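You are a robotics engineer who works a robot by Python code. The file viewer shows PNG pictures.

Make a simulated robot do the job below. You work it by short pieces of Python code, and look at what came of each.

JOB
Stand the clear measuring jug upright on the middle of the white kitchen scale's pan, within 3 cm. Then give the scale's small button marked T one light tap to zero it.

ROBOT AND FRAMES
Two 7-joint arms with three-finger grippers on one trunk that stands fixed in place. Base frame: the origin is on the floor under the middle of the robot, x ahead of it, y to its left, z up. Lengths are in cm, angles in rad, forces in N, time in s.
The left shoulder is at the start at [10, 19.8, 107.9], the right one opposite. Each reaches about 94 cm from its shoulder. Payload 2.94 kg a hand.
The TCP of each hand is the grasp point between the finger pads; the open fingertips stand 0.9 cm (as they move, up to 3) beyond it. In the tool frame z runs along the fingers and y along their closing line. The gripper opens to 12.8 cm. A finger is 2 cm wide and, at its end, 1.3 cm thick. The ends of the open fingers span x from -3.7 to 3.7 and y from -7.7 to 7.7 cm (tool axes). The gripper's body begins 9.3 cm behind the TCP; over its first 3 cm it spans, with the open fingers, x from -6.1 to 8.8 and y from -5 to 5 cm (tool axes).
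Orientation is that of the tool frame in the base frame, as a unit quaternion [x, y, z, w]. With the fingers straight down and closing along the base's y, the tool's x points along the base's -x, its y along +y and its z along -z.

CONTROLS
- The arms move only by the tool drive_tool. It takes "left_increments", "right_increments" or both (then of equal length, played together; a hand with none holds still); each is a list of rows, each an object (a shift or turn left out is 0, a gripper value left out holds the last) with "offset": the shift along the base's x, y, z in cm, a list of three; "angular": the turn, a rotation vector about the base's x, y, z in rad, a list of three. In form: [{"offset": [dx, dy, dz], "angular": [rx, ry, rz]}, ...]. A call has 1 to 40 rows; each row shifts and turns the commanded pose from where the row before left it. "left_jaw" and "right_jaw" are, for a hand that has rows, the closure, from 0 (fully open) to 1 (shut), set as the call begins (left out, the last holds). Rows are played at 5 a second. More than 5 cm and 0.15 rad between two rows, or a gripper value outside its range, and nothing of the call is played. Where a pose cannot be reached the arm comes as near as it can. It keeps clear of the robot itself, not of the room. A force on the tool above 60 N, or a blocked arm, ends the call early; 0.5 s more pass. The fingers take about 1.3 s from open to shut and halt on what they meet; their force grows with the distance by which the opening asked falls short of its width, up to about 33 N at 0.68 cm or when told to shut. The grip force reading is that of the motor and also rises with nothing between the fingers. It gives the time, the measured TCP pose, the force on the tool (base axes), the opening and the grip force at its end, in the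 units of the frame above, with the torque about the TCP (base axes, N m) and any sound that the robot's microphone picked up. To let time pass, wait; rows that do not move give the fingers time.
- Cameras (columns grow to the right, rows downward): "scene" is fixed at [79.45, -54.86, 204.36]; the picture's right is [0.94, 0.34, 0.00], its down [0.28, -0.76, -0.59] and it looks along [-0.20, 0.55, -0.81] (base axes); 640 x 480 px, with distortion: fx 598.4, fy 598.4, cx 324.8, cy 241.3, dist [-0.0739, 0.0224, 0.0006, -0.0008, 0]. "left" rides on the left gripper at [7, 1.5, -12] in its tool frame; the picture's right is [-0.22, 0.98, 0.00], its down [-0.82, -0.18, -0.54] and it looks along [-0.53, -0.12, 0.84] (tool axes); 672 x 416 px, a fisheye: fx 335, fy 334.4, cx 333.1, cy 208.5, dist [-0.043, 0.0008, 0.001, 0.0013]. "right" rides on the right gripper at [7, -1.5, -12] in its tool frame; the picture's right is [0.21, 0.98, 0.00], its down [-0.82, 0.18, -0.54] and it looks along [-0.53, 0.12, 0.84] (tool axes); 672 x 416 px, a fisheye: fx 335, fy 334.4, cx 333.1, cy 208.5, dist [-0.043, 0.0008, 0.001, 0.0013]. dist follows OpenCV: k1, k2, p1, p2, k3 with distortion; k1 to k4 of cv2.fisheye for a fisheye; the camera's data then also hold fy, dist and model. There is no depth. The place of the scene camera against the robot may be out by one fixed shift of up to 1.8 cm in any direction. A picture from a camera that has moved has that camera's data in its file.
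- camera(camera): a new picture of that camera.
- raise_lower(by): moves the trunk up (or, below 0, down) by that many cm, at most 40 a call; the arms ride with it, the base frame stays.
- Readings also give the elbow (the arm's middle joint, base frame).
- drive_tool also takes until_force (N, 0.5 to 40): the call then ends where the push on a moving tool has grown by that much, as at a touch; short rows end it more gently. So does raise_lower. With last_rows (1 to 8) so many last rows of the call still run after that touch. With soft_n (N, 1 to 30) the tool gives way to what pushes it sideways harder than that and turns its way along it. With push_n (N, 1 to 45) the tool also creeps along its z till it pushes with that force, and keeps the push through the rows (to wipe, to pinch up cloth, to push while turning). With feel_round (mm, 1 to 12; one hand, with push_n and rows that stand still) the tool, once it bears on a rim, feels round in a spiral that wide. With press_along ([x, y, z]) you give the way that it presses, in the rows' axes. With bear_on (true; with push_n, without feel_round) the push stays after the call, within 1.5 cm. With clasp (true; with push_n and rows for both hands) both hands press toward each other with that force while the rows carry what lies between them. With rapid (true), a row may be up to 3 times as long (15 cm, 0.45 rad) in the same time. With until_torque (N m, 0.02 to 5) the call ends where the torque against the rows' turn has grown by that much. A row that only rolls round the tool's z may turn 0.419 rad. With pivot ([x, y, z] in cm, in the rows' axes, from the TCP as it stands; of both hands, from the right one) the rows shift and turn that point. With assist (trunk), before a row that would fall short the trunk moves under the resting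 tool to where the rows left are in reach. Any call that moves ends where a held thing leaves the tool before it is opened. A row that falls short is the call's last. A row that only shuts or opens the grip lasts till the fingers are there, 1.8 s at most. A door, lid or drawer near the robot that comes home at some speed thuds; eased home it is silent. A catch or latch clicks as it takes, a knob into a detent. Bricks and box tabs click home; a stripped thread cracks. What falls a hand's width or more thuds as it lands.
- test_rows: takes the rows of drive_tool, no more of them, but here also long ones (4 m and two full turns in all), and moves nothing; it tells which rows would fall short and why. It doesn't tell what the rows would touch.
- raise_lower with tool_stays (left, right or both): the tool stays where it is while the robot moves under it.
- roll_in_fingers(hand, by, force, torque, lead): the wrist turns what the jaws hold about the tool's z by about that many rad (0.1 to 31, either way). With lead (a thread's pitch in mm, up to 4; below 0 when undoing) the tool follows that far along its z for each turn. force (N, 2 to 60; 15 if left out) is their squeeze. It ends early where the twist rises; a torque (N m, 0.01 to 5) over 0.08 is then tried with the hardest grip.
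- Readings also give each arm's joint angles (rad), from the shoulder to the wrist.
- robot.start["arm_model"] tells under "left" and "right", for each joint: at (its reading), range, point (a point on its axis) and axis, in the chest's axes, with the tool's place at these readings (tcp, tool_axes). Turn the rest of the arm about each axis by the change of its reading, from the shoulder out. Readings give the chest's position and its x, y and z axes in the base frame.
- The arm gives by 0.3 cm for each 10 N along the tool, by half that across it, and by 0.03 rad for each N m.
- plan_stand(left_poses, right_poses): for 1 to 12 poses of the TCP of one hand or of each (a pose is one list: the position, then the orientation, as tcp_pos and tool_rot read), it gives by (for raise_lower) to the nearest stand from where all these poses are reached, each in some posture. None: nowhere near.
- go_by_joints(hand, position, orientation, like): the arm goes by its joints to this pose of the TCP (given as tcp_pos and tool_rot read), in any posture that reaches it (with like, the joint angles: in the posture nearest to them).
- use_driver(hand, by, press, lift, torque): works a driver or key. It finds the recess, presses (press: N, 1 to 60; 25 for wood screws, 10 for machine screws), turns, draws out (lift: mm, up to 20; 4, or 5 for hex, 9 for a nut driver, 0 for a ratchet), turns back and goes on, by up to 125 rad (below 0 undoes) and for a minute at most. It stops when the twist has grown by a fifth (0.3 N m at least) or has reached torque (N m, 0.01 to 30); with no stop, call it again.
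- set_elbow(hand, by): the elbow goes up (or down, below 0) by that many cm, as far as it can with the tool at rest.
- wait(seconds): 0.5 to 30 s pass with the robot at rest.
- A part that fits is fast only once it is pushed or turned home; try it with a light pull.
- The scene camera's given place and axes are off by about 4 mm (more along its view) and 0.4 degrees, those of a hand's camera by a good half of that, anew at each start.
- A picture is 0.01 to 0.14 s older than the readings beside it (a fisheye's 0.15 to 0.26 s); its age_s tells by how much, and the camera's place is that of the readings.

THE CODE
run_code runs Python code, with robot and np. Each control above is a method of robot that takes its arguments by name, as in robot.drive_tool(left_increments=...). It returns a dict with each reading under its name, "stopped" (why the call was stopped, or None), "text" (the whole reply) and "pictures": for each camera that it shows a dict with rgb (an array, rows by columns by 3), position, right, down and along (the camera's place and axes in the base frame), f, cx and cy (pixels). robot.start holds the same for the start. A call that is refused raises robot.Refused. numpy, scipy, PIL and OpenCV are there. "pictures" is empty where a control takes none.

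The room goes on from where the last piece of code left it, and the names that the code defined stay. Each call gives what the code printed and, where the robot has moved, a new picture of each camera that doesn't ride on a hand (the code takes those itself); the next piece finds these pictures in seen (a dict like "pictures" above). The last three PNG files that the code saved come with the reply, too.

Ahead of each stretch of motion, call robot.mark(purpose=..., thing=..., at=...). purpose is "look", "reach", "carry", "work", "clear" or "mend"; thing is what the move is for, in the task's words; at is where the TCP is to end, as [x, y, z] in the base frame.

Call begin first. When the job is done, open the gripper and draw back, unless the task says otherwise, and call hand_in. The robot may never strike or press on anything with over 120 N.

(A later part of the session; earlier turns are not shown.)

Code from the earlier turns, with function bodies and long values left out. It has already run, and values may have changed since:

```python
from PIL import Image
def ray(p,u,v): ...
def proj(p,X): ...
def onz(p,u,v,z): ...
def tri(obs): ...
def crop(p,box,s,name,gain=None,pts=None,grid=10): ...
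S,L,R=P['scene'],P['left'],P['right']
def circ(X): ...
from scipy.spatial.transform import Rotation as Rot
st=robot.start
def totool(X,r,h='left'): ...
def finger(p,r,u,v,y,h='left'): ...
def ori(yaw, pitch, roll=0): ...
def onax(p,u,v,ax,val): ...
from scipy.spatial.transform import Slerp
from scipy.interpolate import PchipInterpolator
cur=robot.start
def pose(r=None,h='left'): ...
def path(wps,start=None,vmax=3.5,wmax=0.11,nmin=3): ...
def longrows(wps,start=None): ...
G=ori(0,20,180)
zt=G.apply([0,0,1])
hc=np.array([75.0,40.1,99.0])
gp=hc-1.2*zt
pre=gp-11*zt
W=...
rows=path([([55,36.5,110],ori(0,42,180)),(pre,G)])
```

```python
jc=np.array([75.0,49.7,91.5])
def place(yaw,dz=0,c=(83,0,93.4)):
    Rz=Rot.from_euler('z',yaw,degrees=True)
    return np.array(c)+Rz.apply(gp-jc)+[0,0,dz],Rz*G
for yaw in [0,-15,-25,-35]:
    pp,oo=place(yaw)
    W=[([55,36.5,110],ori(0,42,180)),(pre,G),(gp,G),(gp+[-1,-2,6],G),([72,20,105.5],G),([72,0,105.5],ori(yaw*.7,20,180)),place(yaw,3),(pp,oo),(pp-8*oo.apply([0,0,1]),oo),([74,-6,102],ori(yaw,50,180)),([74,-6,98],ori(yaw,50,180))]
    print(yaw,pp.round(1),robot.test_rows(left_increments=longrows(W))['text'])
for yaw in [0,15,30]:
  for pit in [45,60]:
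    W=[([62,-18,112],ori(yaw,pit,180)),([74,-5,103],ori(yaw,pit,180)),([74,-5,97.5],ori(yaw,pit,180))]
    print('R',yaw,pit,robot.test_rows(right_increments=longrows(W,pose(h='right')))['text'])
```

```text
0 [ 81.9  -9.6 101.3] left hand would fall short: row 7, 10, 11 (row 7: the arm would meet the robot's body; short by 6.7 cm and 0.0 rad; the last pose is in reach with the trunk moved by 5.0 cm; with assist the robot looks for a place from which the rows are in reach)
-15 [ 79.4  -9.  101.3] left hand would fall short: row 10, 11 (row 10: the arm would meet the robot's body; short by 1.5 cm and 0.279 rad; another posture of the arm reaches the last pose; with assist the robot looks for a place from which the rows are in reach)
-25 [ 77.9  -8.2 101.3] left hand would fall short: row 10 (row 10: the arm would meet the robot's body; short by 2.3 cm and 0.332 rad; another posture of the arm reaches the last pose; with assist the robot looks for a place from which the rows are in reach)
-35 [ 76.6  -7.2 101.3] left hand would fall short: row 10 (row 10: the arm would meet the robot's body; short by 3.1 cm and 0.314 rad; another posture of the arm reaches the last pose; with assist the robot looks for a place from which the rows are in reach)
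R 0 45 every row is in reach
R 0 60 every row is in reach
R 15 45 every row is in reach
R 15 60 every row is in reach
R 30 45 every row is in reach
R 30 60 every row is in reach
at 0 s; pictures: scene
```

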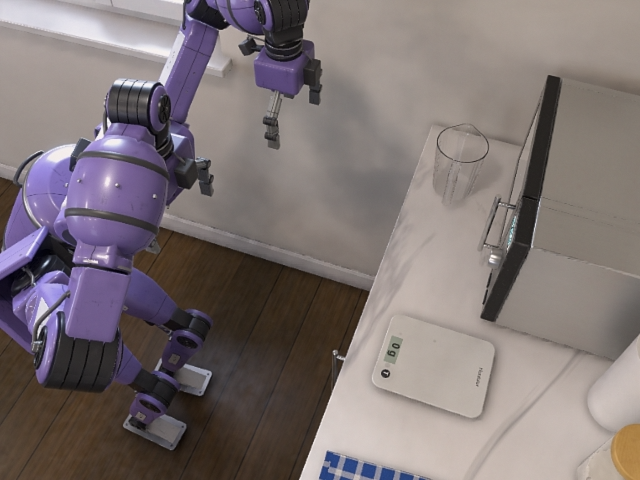

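```python
T=np.array([73.6,-5.3,93.6])
tipT=np.array([3.7,0.6,3.0])
for yaw in [-5,-10,-15]:
  for ty,tp in [(-10,30),(-10,38),(-20,35),(0,35)]:
    pp,oo=place(yaw); to=ori(ty,tp,180); tq=T-to.apply(tipT)
    W=[([55,36.5,110],ori(0,42,180)),(pre,G),(gp,G),(gp+[-1,-2,6],G),([72,20,105.5],G),([72,0,105.5],ori(yaw*.7,20,180)),place(yaw,3),(pp,oo),(pp-5*oo.apply([0,0,1]),oo),(tq+[0,0,2.5],to),(tq,to),(tq+[-1,0,3],to),([60,10,110],to)]
    print(yaw,ty,tp,tq.round(1),robot.test_rows(left_increments=longrows(W))['text'])
pp,oo=place(0)
W=[([55,36.5,110],ori(0,42,180)),(pre,G),(gp,G),(gp+[-1,-2,6],G),([72,20,105.5],G),([72,0,105.5],G),place(0,3),(pp,oo),(pp-8*oo.apply([0,0,1]),oo),([74,-6,102],ori(0,50,180)),([74,-6,98],ori(0,50,180))]
print(robot.test_rows(left_increments=longrows(W),right_increments=[{'offset':[10,-20,0]}]+[{}]*10)['text'])
```

```text
-5 -10 30 [72.8 -5.8 98.3] left hand would fall short: row 7 (row 7: the arm would meet the robot's body; short by 4.3 cm and 0.0 rad; another posture of the arm reaches the last pose; with assist the robot looks for a place from which the rows are in reach)
-5 -10 38 [73.4 -5.9 98.4] left hand would fall short: row 7, 13 (row 7: the arm would meet the robot's body; short by 4.3 cm and 0.0 rad; another posture of the arm reaches the last pose; with assist the robot looks for a place from which the rows are in reach)
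-5 -20 35 [73.1 -5.7 98.4] left hand would fall short: row 7 (row 7: the arm would meet the robot's body; short by 4.3 cm and 0.0 rad; another posture of the arm reaches the last pose; with assist the robot looks for a place from which the rows are in reach)
-5 0 35 [73.3 -5.9 98.4] left hand would fall short: row 7, 13 (row 7: the arm would meet the robot's body; short by 4.3 cm and 0.0 rad; another posture of the arm reaches the last pose; with assist the robot looks for a place from which the rows are in reach)
-10 -10 30 [72.8 -5.8 98.3] left hand would fall short: row 7 (row 7: the arm would meet the robot's body; short by 1.1 cm and 0.0 rad; another posture of the arm reaches the last pose; with assist the robot looks for a place from which the rows are in reach)
-10 -10 38 [73.4 -5.9 98.4] left hand would fall short: row 7, 13 (row 7: the arm would meet the robot's body; short by 1.1 cm and 0.0 rad; another posture of the arm reaches the last pose; with assist the robot looks for a place from which the rows are in reach)
-10 -20 35 [73.1 -5.7 98.4] left hand would fall short: row 7 (row 7: the arm would meet the robot's body; short by 1.1 cm and 0.0 rad; another posture of the arm reaches the last pose; with assist the robot looks for a place from which the rows are in reach)
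-10 0 35 [73.3 -5.9 98.4] left hand would fall short: row 7, 13 (row 7: the arm would meet the robot's body; short by 1.1 cm and 0.0 rad; another posture of the arm reaches the last pose; with assist the robot looks for a place from which the rows are in reach)
-15 -10 30 [72.8 -5.8 98.3] every row is in reach
-15 -10 38 [73.4 -5.9 98.4] left hand would fall short: row 13 (row 13: the arm would meet the robot's body; short by 9.1 cm and 0.0 rad; another posture of the arm reaches the last pose; with assist the robot looks for a place from which the rows are in reach)
-15 -20 35 [73.1 -5.7 98.4] every row is in reach
-15 0 35 [73.3 -5.9 98.4] left hand would fall short: row 13 (row 13: the arm would meet the robot's body; short by 5.8 cm and 0.0 rad; another posture of the arm reaches the last pose; with assist the robot looks for a place from which the rows are in reach)
left hand would fall short: row 7, 10, 11 (row 7: the arm would meet the robot's body; short by 6.7 cm and 0.0 rad; the last pose is in reach with the trunk moved by 5.0 cm; with assist the robot looks for a place from which the rows are in reach)
right hand would fall short: row 1, 2, 3, 4, 5, 6, 7, 8, 9, 10, 11 (row 1: joint 1, 6 at its end (1 is at the shoulder); short by 12.5 cm and 0.0 rad; another posture of the arm reaches the last pose; with assist the robot looks for a place from which the rows are in reach)
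at 0 s; pictures: scene
```

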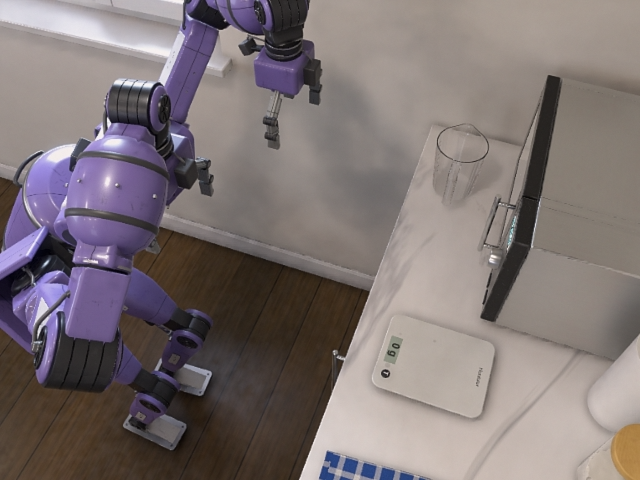

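```python
robot.mark(purpose='reach',thing='clear measuring jug',at=gp.round(1).tolist())
rows=path([([55,36.5,110],ori(0,42,180)),(pre,G)])
cur=robot.drive_tool(left_increments=rows,left_jaw=0.72)
print(cur['text'])
def snap(name='l.png',cam='left',s=2):
    p=robot.camera(camera=cam)['pictures'][cam]
    im=Image.fromarray(p['rgb']); im.resize((im.width*s,im.height*s),Image.LANCZOS).save(name)
    return p
L1=snap(); r1=cur
```

```text
clock: 3.4
left_tcp_pos: [63.56, 40.13, 103.28]
left_tool_rot: [0.0, 0.819, 0.0, 0.574]
left_force: [0.5, -0.5, 0.2]
left_ft_torque: [-0.02, 0.02, -0.02]
left_width: 3.57
left_grip_force: 0.1
left_joint angles: [0.517, 1.159, 0.555, 2.203, 0.796, -1.094, 0.522]
left_elbow: [15.67, 52.38, 92.95]
right_tcp_pos: [33.35, -4.44, 125.71]
right_tool_rot: [0.0, 1.0, 0.0, 0.001]
right_force: [0.8, -0.2, 0.5]
right_ft_torque: [0.0, 0.02, 0.0]
right_width: 12.79
right_grip_force: 0.0
right_joint angles: [2.779, 1.087, -0.97, 1.885, -0.661, 2.012, -1.384]
right_elbow: [36.98, -33.66, 132.68]
left joints allow a turn about the tool's z of: [4.363, -3.84]
trunk travel left (down, up): [-29.7, 25.1]
chest position: [7.45, -0.08, 109.39]
chest axes: [[0.8214, 0.0, -0.5703], [0.0, 1.0, 0.0], [0.5703, 0.0, 0.8214]]
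at 3 s; pictures: scene, l.png
```

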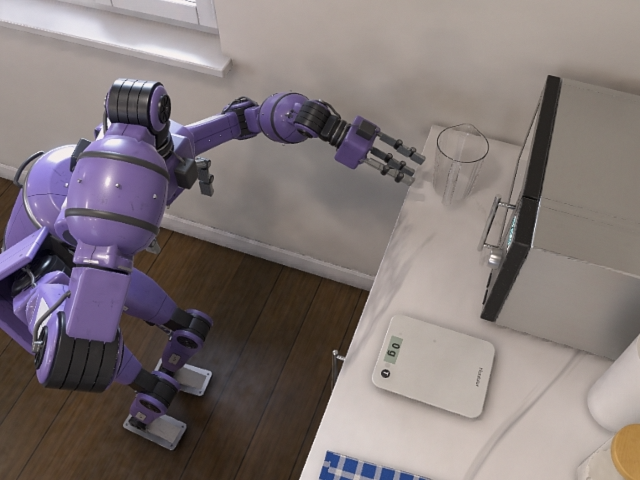

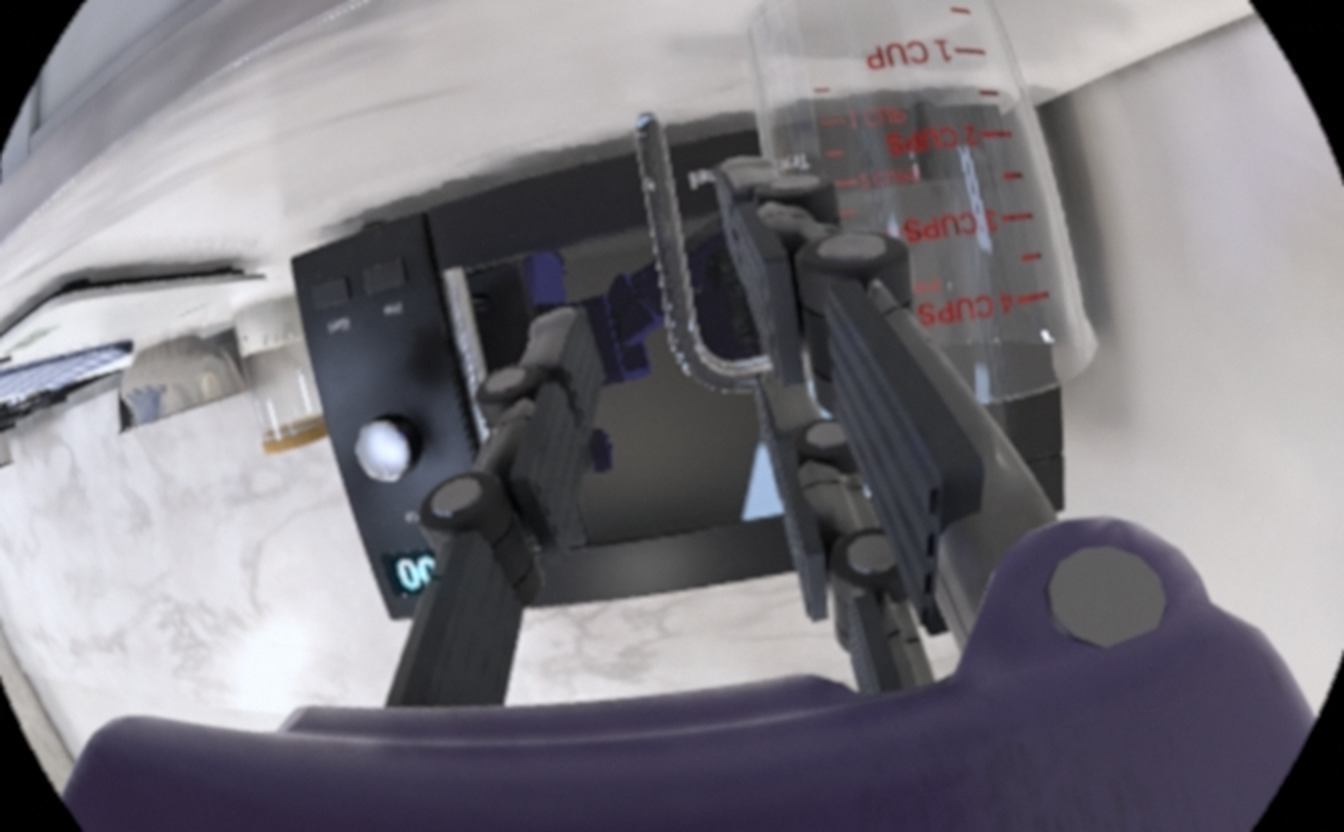

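```python
S1=seen['scene']
for q in [(645,112),(636,130),(660,128),(653,245),(680,243),(668,330),(694,320),(712,352),(740,362),(740,391),(690,375),(757,110),(750,40),(1000,20),(1030,110),(1085,320)]:
    print(q,onax(L1,q[0]/2,q[1]/2,0,74.8).round(2))
print(tri([(L1,323,58),(L,466,235),(S,446,203)]))
print(tri([(L1,323,58),(L,466,235)]))
for q,y in [((583,307),-1.78),((603,372),-1.78)]:
    print(q,finger(L1,r1,q[0]/2,q[1]/2,y))
p,o=pose(r1)
pts=[p+o.apply(x) for x in [(1,-1.78,2.8),(-1,-1.78,2.8),(1,-3.08,2.8),(-1,-3.08,2.8),(-3.7,1.78,2.8),(-3.7,3.08,2.8),(-1.7,1.78,2.8),(3.7,1.78,2.8),(1.7,1.78,2.8),(3.7,3.08,2.8)]]
crop(S1,(370,115,500,215),8,'a.png',pts=proj(S1,pts))
crop(L1,(240,40,440,240),5,'b.png',pts=proj(L1,pts))
```

```text
(645, 112) [74.8  40.3  94.47]
(636, 130) [74.8  39.83 95.1 ]
(660, 128) [74.8  40.71 95.22]
(653, 245) [74.8  39.55 99.57]
(680, 243) [74.8  40.54 99.7 ]
(668, 330) [ 74.8   39.45 102.79]
(694, 320) [ 74.8   40.47 102.61]
(712, 352) [ 74.8   40.9  103.92]
(740, 362) [ 74.8   41.85 104.48]
(740, 391) [ 74.8   41.65 105.57]
(690, 375) [ 74.8   39.92 104.62]
(757, 110) [74.8  44.39 95.22]
(750, 40) [74.8  44.78 92.33]
(1000, 20) [74.8  55.47 92.28]
(1030, 110) [74.8  55.68 96.33]
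(1085, 320) [ 74.8   56.64 105.22]
(array([74.96055113, 40.45088296, 94.42930168]), [0.22671181072158325, 0.5209773373675554, 0.4644840512497674])
(array([74.05307627, 40.24301612, 94.76153545]), [0.11188211782539018, 0.11188211782538458])
(583, 307) [ 1.24 -1.78  2.99]
(603, 372) [-0.63 -1.78  3.03]
at 3 s; pictures: a.png, b.png
```

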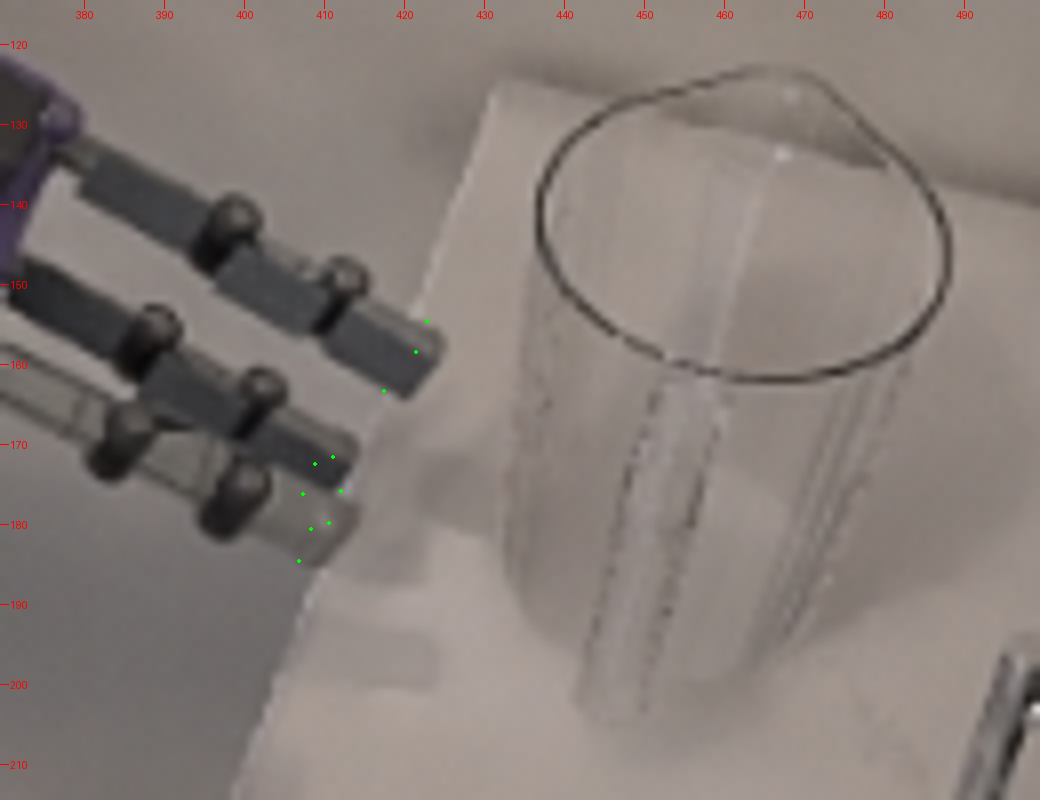

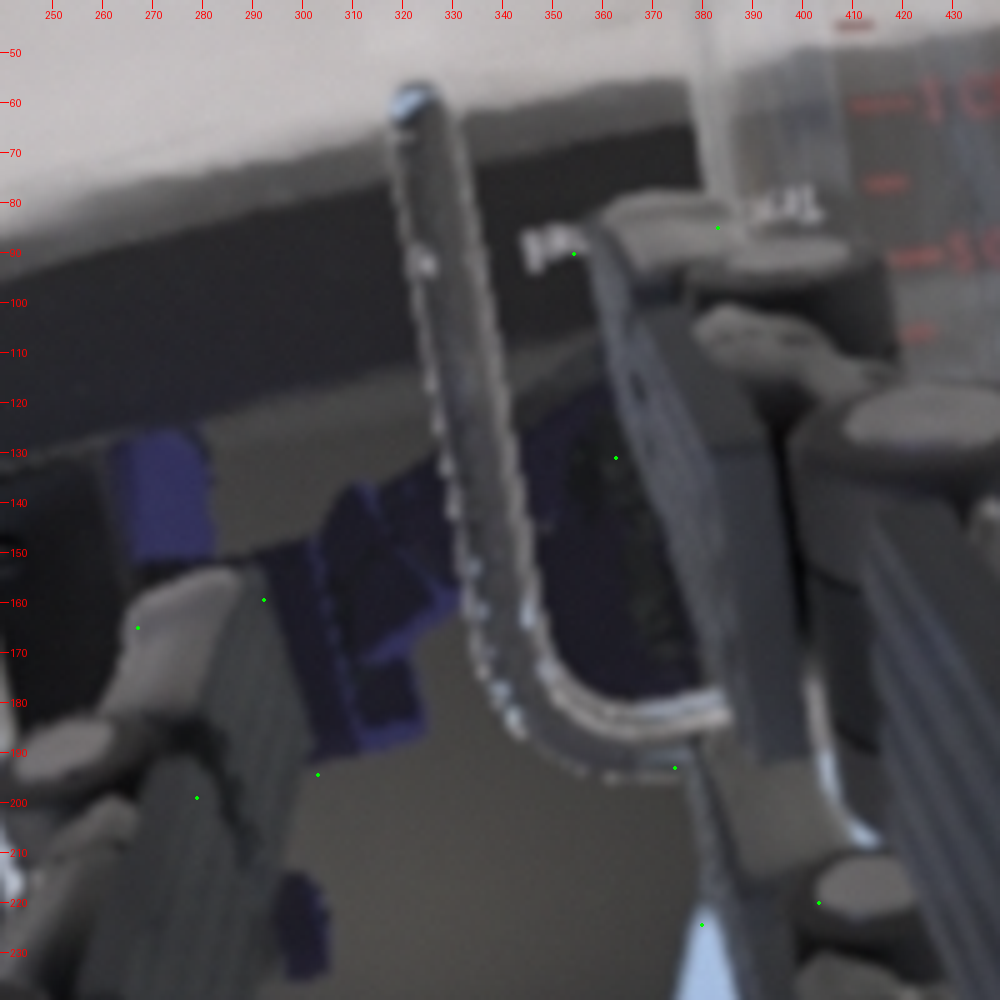

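```python
for a,b in [((318.3,70),(330.8,68)),((322.5,100),(336.5,98)),((327,130),(342,128)),((331.5,155),(346.5,153))]:
    print(((onax(L1,*a,0,74.6)+onax(L1,*b,0,74.6))/2).round(2))
G2=Rot.from_euler('x',2.2,degrees=True)*G
hc=np.array([74.6,40.1,98.6]); gp=hc-1.2*G2.apply([0,0,1])
robot.mark(purpose='reach',thing='clear measuring jug',at=gp.round(1).tolist())
rows=path([(gp-4.5*zt,G2),(gp,G2)],vmax=1.6)
cur=robot.drive_tool(left_increments=rows,left_jaw=0.78)
def show():
    print({k:cur[k] for k in ['stopped','clock','left_tcp_pos','left_tool_rot','left_force','left_ft_torque','left_width','left_grip_force','left_elbow']})
    for l in cur['text'].split('\n'):
        if not l.startswith(('left','right','clock','chest','trunk')): print('>>',l)
show()
L2=snap('l_open.png')
if np.linalg.norm(cur['left_force'])<3 and np.linalg.norm(np.array(cur['left_tcp_pos'])-gp)<0.4:
    cur=robot.drive_tool(left_increments=[{}],left_jaw=1.0)
    show()
    L3=snap(); r3=cur
```

```text
[74.6  40.25 95.56]
[74.6  40.14 97.9 ]
[ 74.6   40.04 100.17]
[ 74.6   40.   102.05]
{'stopped': None, 'clock': 5.7, 'left_tcp_pos': [73.46, 40.2, 98.69], 'left_tool_rot': [0.009, 0.818, 0.017, 0.574], 'left_force': [-0.2, 0.2, 0.7], 'left_ft_torque': [-0.01, 0.03, -0.01], 'left_width': 2.81, 'left_grip_force': 0.1, 'left_elbow': [22.4, 50.49, 92.15]}
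{'stopped': None, 'clock': 6.7, 'left_tcp_pos': [73.47, 40.19, 98.7], 'left_tool_rot': [0.012, 0.819, 0.016, 0.574], 'left_force': [0.4, 0.3, -0.7], 'left_ft_torque': [0.1, -0.02, -0.03], 'left_width': 0.95, 'left_grip_force': 32.9, 'left_elbow': [22.4, 50.49, 92.15]}
at 7 s; pictures: scene, l_open.png, l.png
```

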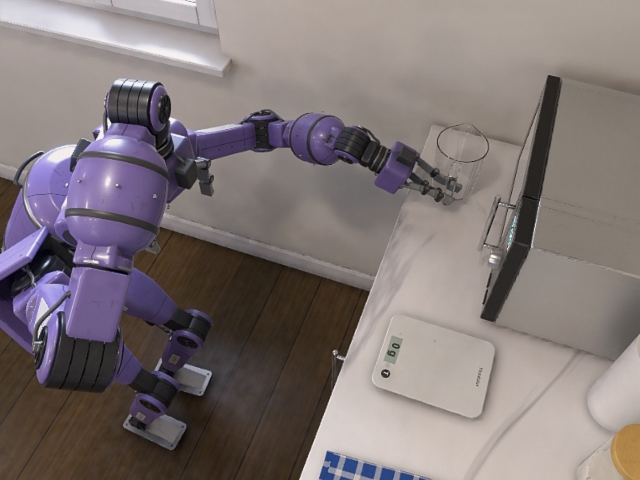

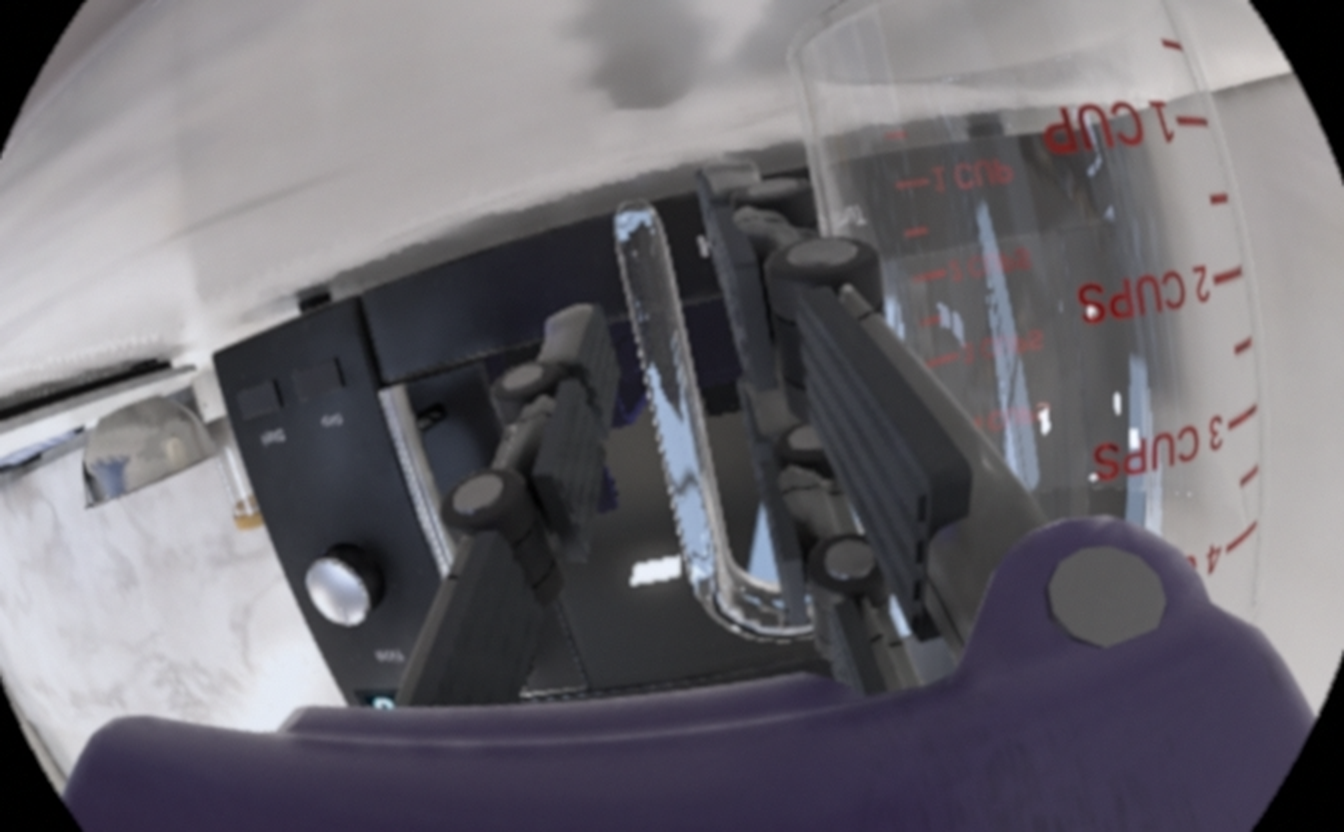

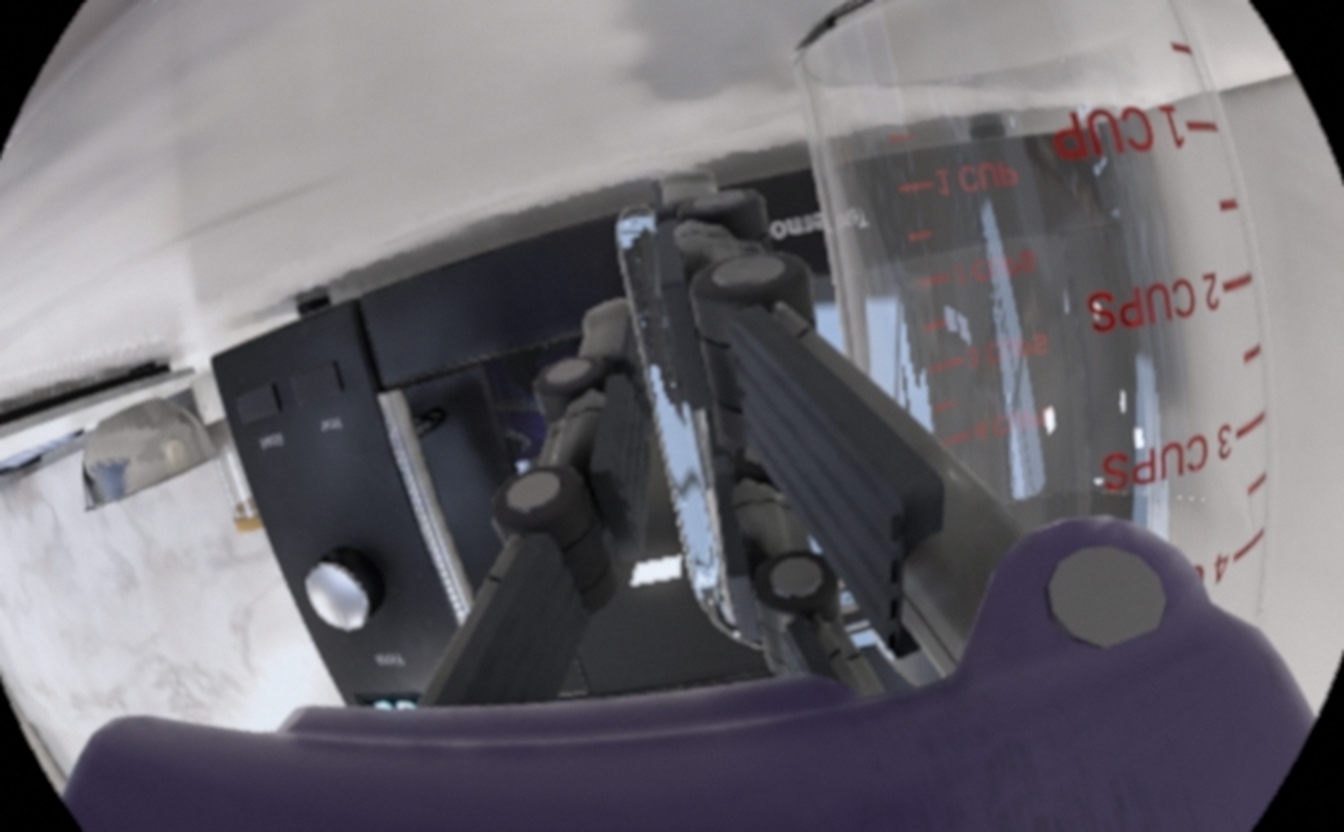

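```python
gp,Gm=pose(); jc=np.array([74.4,49.9,91.5])
def jp(c,yaw):
    Rz=Rot.from_euler('z',yaw,degrees=True)
    return np.array(c)+Rz.apply(gp-jc),Rz*Gm
YAW=-18
W=[jp([74.3,49.6,94.5],0),jp([73.5,43,97.8],-1),jp([73.2,25,98.3],-7),jp([75,10,98.2],-13),jp([81,1.5,97],-17),jp([82.9,0,95.0],YAW)]
rows=path(W,vmax=2.8)
t=robot.test_rows(left_increments=rows+[{'offset':[0,0,-2]}])['text']; print(len(rows),t)
if t.startswith('every'):
    robot.mark(purpose='carry',thing='clear measuring jug',at=jp([82.9,0,93.5],YAW)[0].round(1).tolist())
    cur=robot.drive_tool(left_increments=rows)
    show(); L4=snap(); r4=cur
    R4=snap('r.png','right')
```

```text
24 every row is in reach
{'stopped': None, 'clock': 11.9, 'left_tcp_pos': [78.96, -9.07, 102.56], 'left_tool_rot': [0.138, 0.808, -0.074, 0.567], 'left_force': [0.2, -0.7, -2.4], 'left_ft_torque': [-0.11, 0.07, 0.0], 'left_width': 0.95, 'left_grip_force': 32.3, 'left_elbow': [44.08, 22.15, 91.76]}
at 12 s; pictures: scene, l.png, r.png
```

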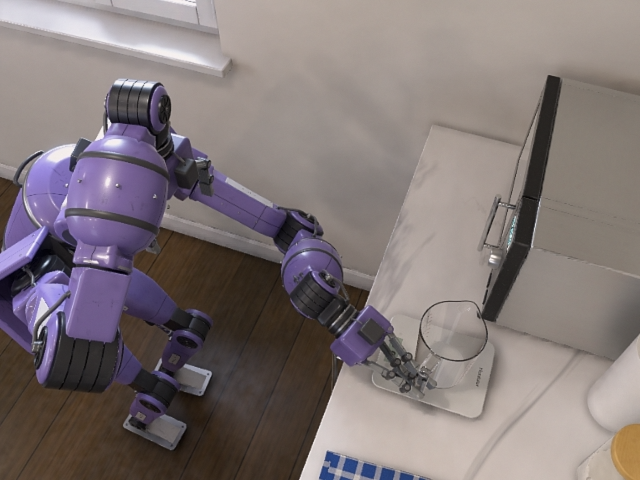

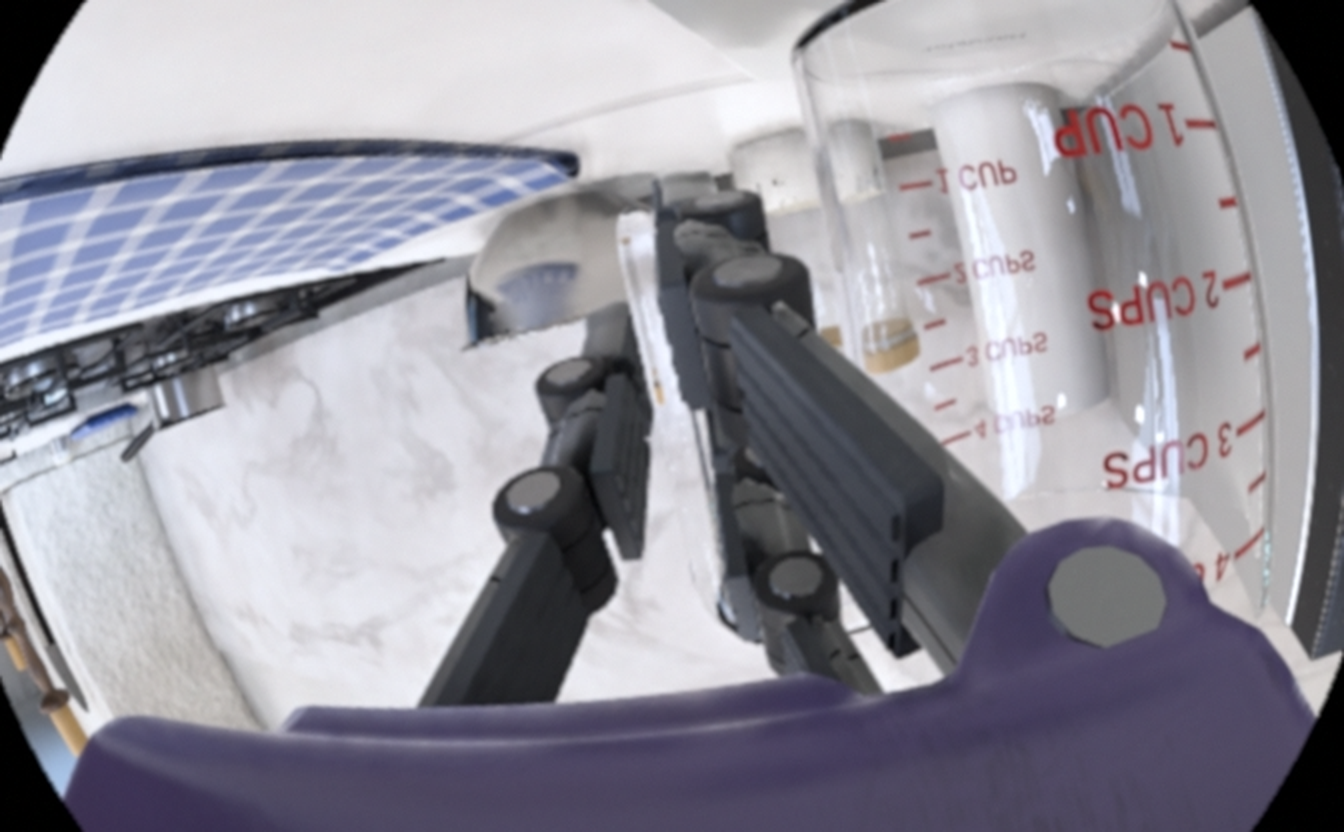

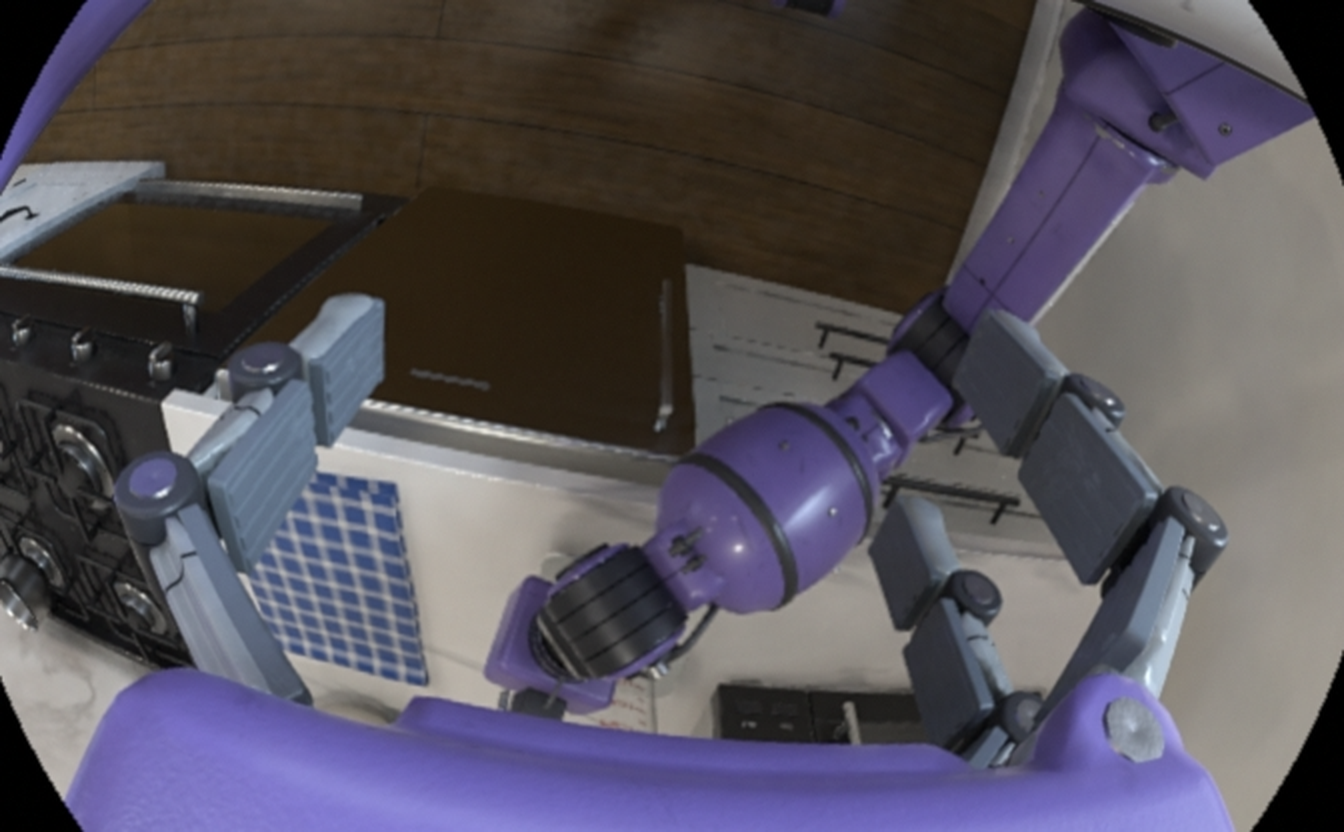

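```python
S4=seen['scene']
p,o=pose(); print('err',p-W[-1][0],(o*W[-1][1].inv()).as_rotvec())
def ring(c,r,n=24): return [np.array(c)+[r*np.cos(a),r*np.sin(a),0] for a in np.linspace(0,2*np.pi,n,endpoint=False)]
crop(S4,(360,285,510,430),7,'a.png',pts=proj(S4,ring([83.3,0,109.9],5.95)+ring([83.3,0,95.3],4.85)))
print(cur['text'])
```

```text
err [-0.05496242 -0.12262703  0.36      ] [-0.00143776  0.00532168  0.00308128]
clock: 11.9
left_tcp_pos: [78.96, -9.07, 102.56]
left_tool_rot: [0.138, 0.808, -0.074, 0.567]
left_force: [0.2, -0.7, -2.4]
left_ft_torque: [-0.11, 0.07, 0.0]
left_width: 0.95
left_grip_force: 32.3
left_joint angles: [1.585, 0.45, -0.51, 1.716, 0.161, -1.288, 0.644]
left_elbow: [44.08, 22.15, 91.76]
right_tcp_pos: [33.37, -4.45, 125.7]
right_tool_rot: [0.0, 1.0, 0.0, 0.001]
right_force: [-0.3, 0.8, 0.8]
right_ft_torque: [-0.04, 0.0, 0.03]
right_width: 12.79
right_grip_force: 0.1
right_joint angles: [2.775, 1.087, -0.97, 1.888, -0.663, 2.009, -1.384]
right_elbow: [36.92, -33.94, 132.98]
left joints allow a turn about the tool's z of: [0.349, -2.443]
trunk travel left (down, up): [-29.7, 25.1]
chest position: [7.4, -0.03, 109.43]
chest axes: [[0.8221, 0.0, -0.5694], [0.0, 1.0, 0.0], [0.5694, 0.0, 0.8221]]
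at 12 s; pictures: a.png
```

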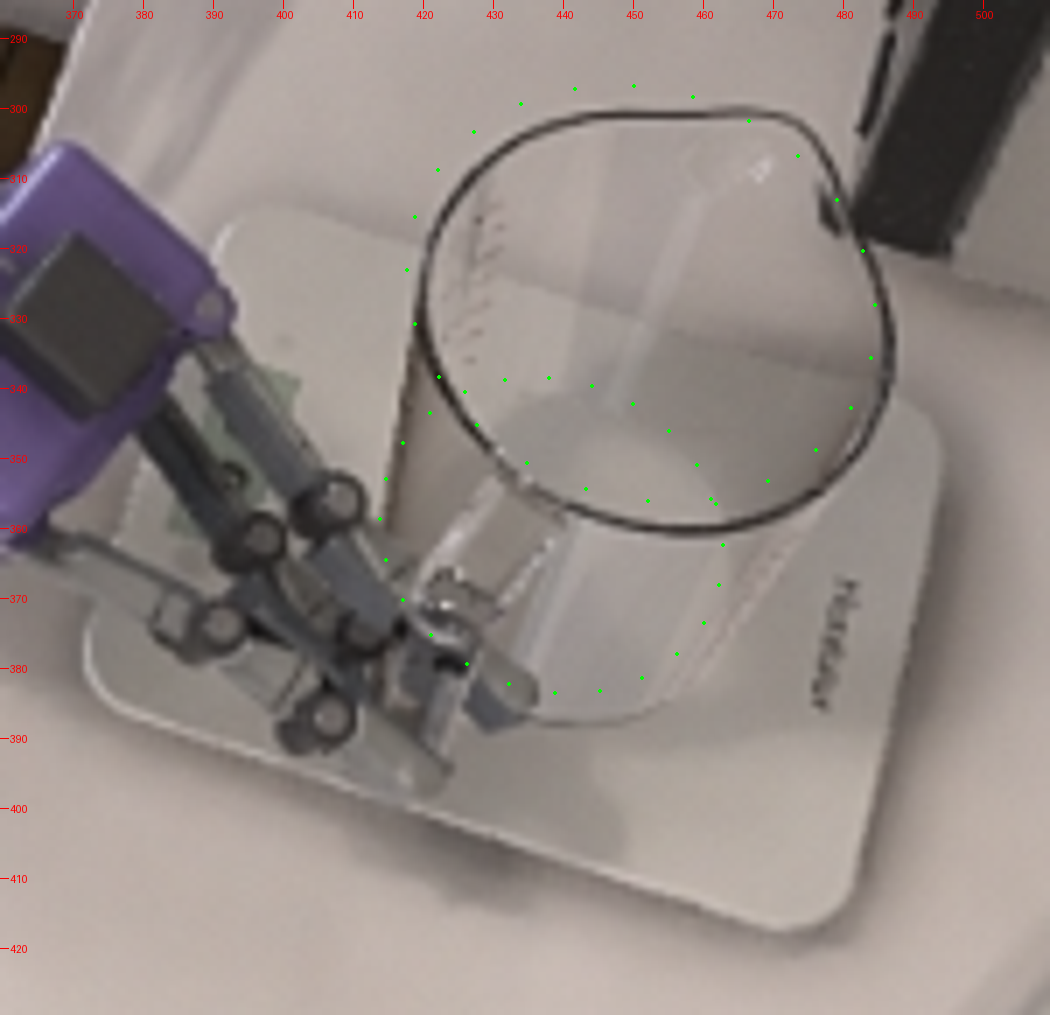

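```python
rows=[{'offset':[-0.13,0.13,-0.4]}]*3+[{'offset':[0,0,-0.15]}]*10
cur=robot.drive_tool(left_increments=rows,until_force=2.5)
show(); L5=snap()
```

```text
{'stopped': "stopped in row 9 (left hand): the force on the tool changed by as much as was asked; the commanded pose now lies on the row's line, as far along as the tool got", 'clock': 14.2, 'left_tcp_pos': [78.66, -8.76, 100.58], 'left_tool_rot': [0.139, 0.807, -0.071, 0.57], 'left_force': [-0.5, -0.5, -1.1], 'left_ft_torque': [0.01, -0.02, 0.03], 'left_width': 0.95, 'left_grip_force': 33.1, 'left_elbow': [43.11, 22.56, 90.46]}
>> stopped in row 9 (left hand): the force on the tool changed by as much as was asked; the commanded pose now lies on the row's line, as far along as the tool got
at 14 s; pictures: scene, l.png
```

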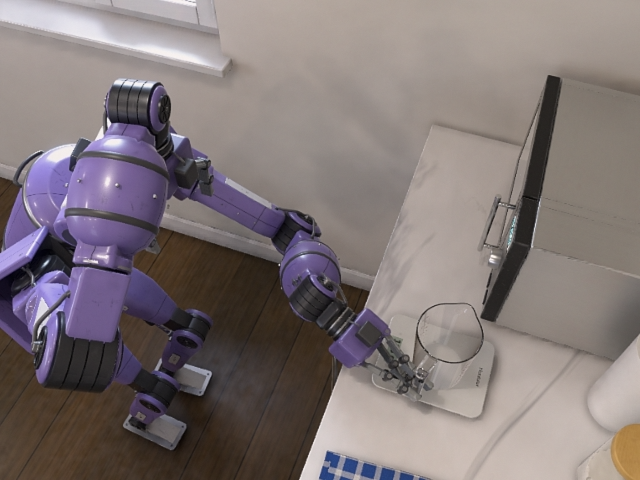

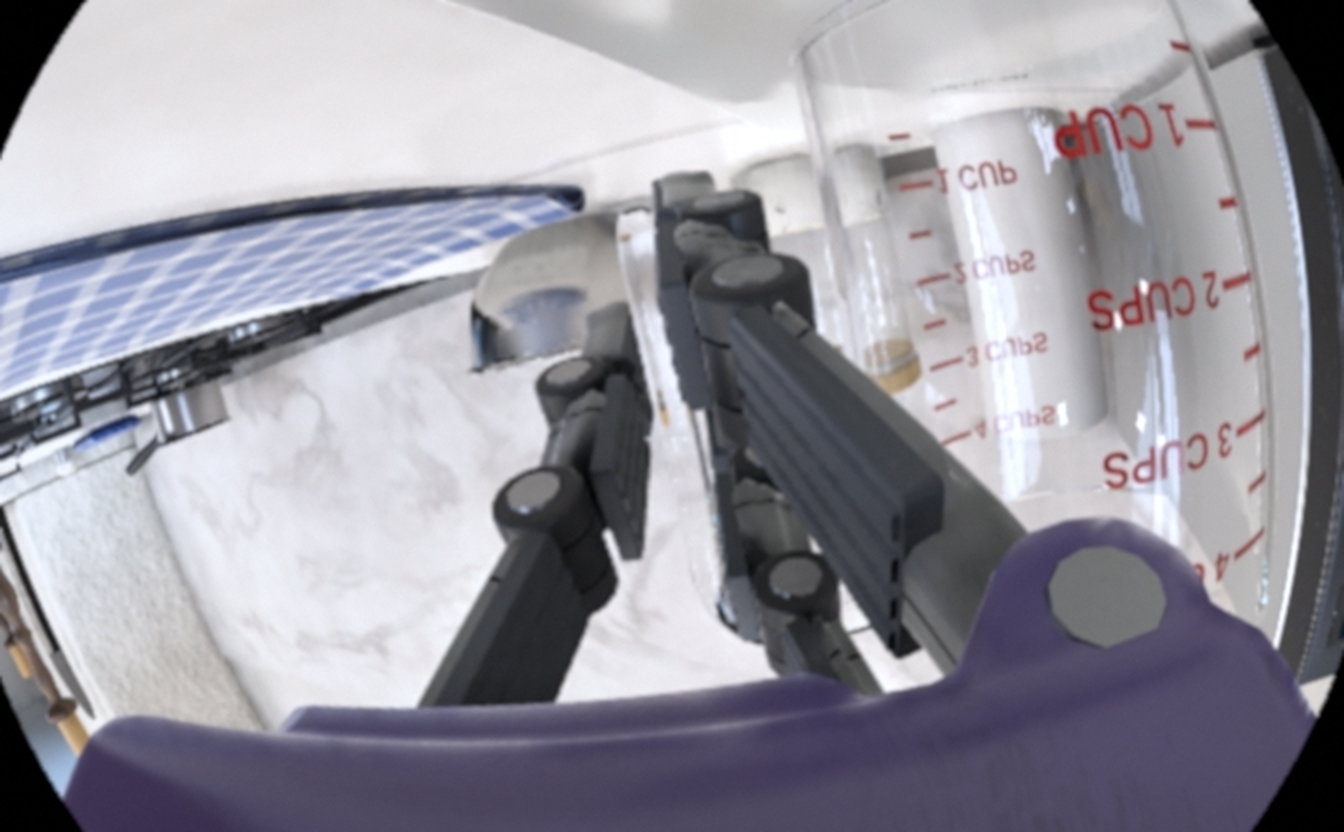

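```python
p,o=pose()
T=np.array([73.4,-5.3,93.6]); tipT=np.array([3.7,2.0,2.95])
TO=ori(YAW,38,180); tq=T-TO.apply(tipT)
fw=Rot.from_euler('z',YAW,degrees=True).apply([1,0,0])
mid=Slerp([0,1],Rot.concatenate([o,TO]))(0.25)
rows=path([(p-3.3*fw,mid),(tq+[0,0,2.0],TO)],vmax=1.3,wmax=0.07)
t=robot.test_rows(left_increments=rows+[{'offset':[0,0,-2.5]}])['text']; print(tq,len(rows),t)
if t.startswith('every'):
    robot.mark(purpose='clear',thing='clear measuring jug',at=(tq+[0,0,2.0]).round(1).tolist())
    cur=robot.drive_tool(left_increments=[{}],left_jaw=0.78); show()
    if cur['left_width']>2.4:
        cur=robot.drive_tool(left_increments=rows); show()
    L6=snap(); r6=cur
    S6=robot.camera(camera='scene')['pictures']['scene']
    crop(S6,(350,285,510,430),7,'a.png')
```

```text
[72.73756664 -7.1876868  98.33184114] 9 every row is in reach
{'stopped': None, 'clock': 14.9, 'left_tcp_pos': [78.66, -8.77, 100.57], 'left_tool_rot': [0.139, 0.807, -0.072, 0.57], 'left_force': [-0.1, -0.1, 0.0], 'left_ft_torque': [-0.01, -0.01, 0.0], 'left_width': 2.78, 'left_grip_force': 0.0, 'left_elbow': [43.11, 22.56, 90.46]}
{'stopped': None, 'clock': 17.2, 'left_tcp_pos': [72.61, -7.16, 100.49], 'left_tool_rot': [0.138, 0.889, -0.073, 0.431], 'left_force': [0.6, 0.9, 0.1], 'left_ft_torque': [-0.01, 0.05, -0.02], 'left_width': 2.78, 'left_grip_force': 0.1, 'left_elbow': [44.42, 21.28, 92.2]}
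at 17 s; pictures: scene, l.png, a.png
```

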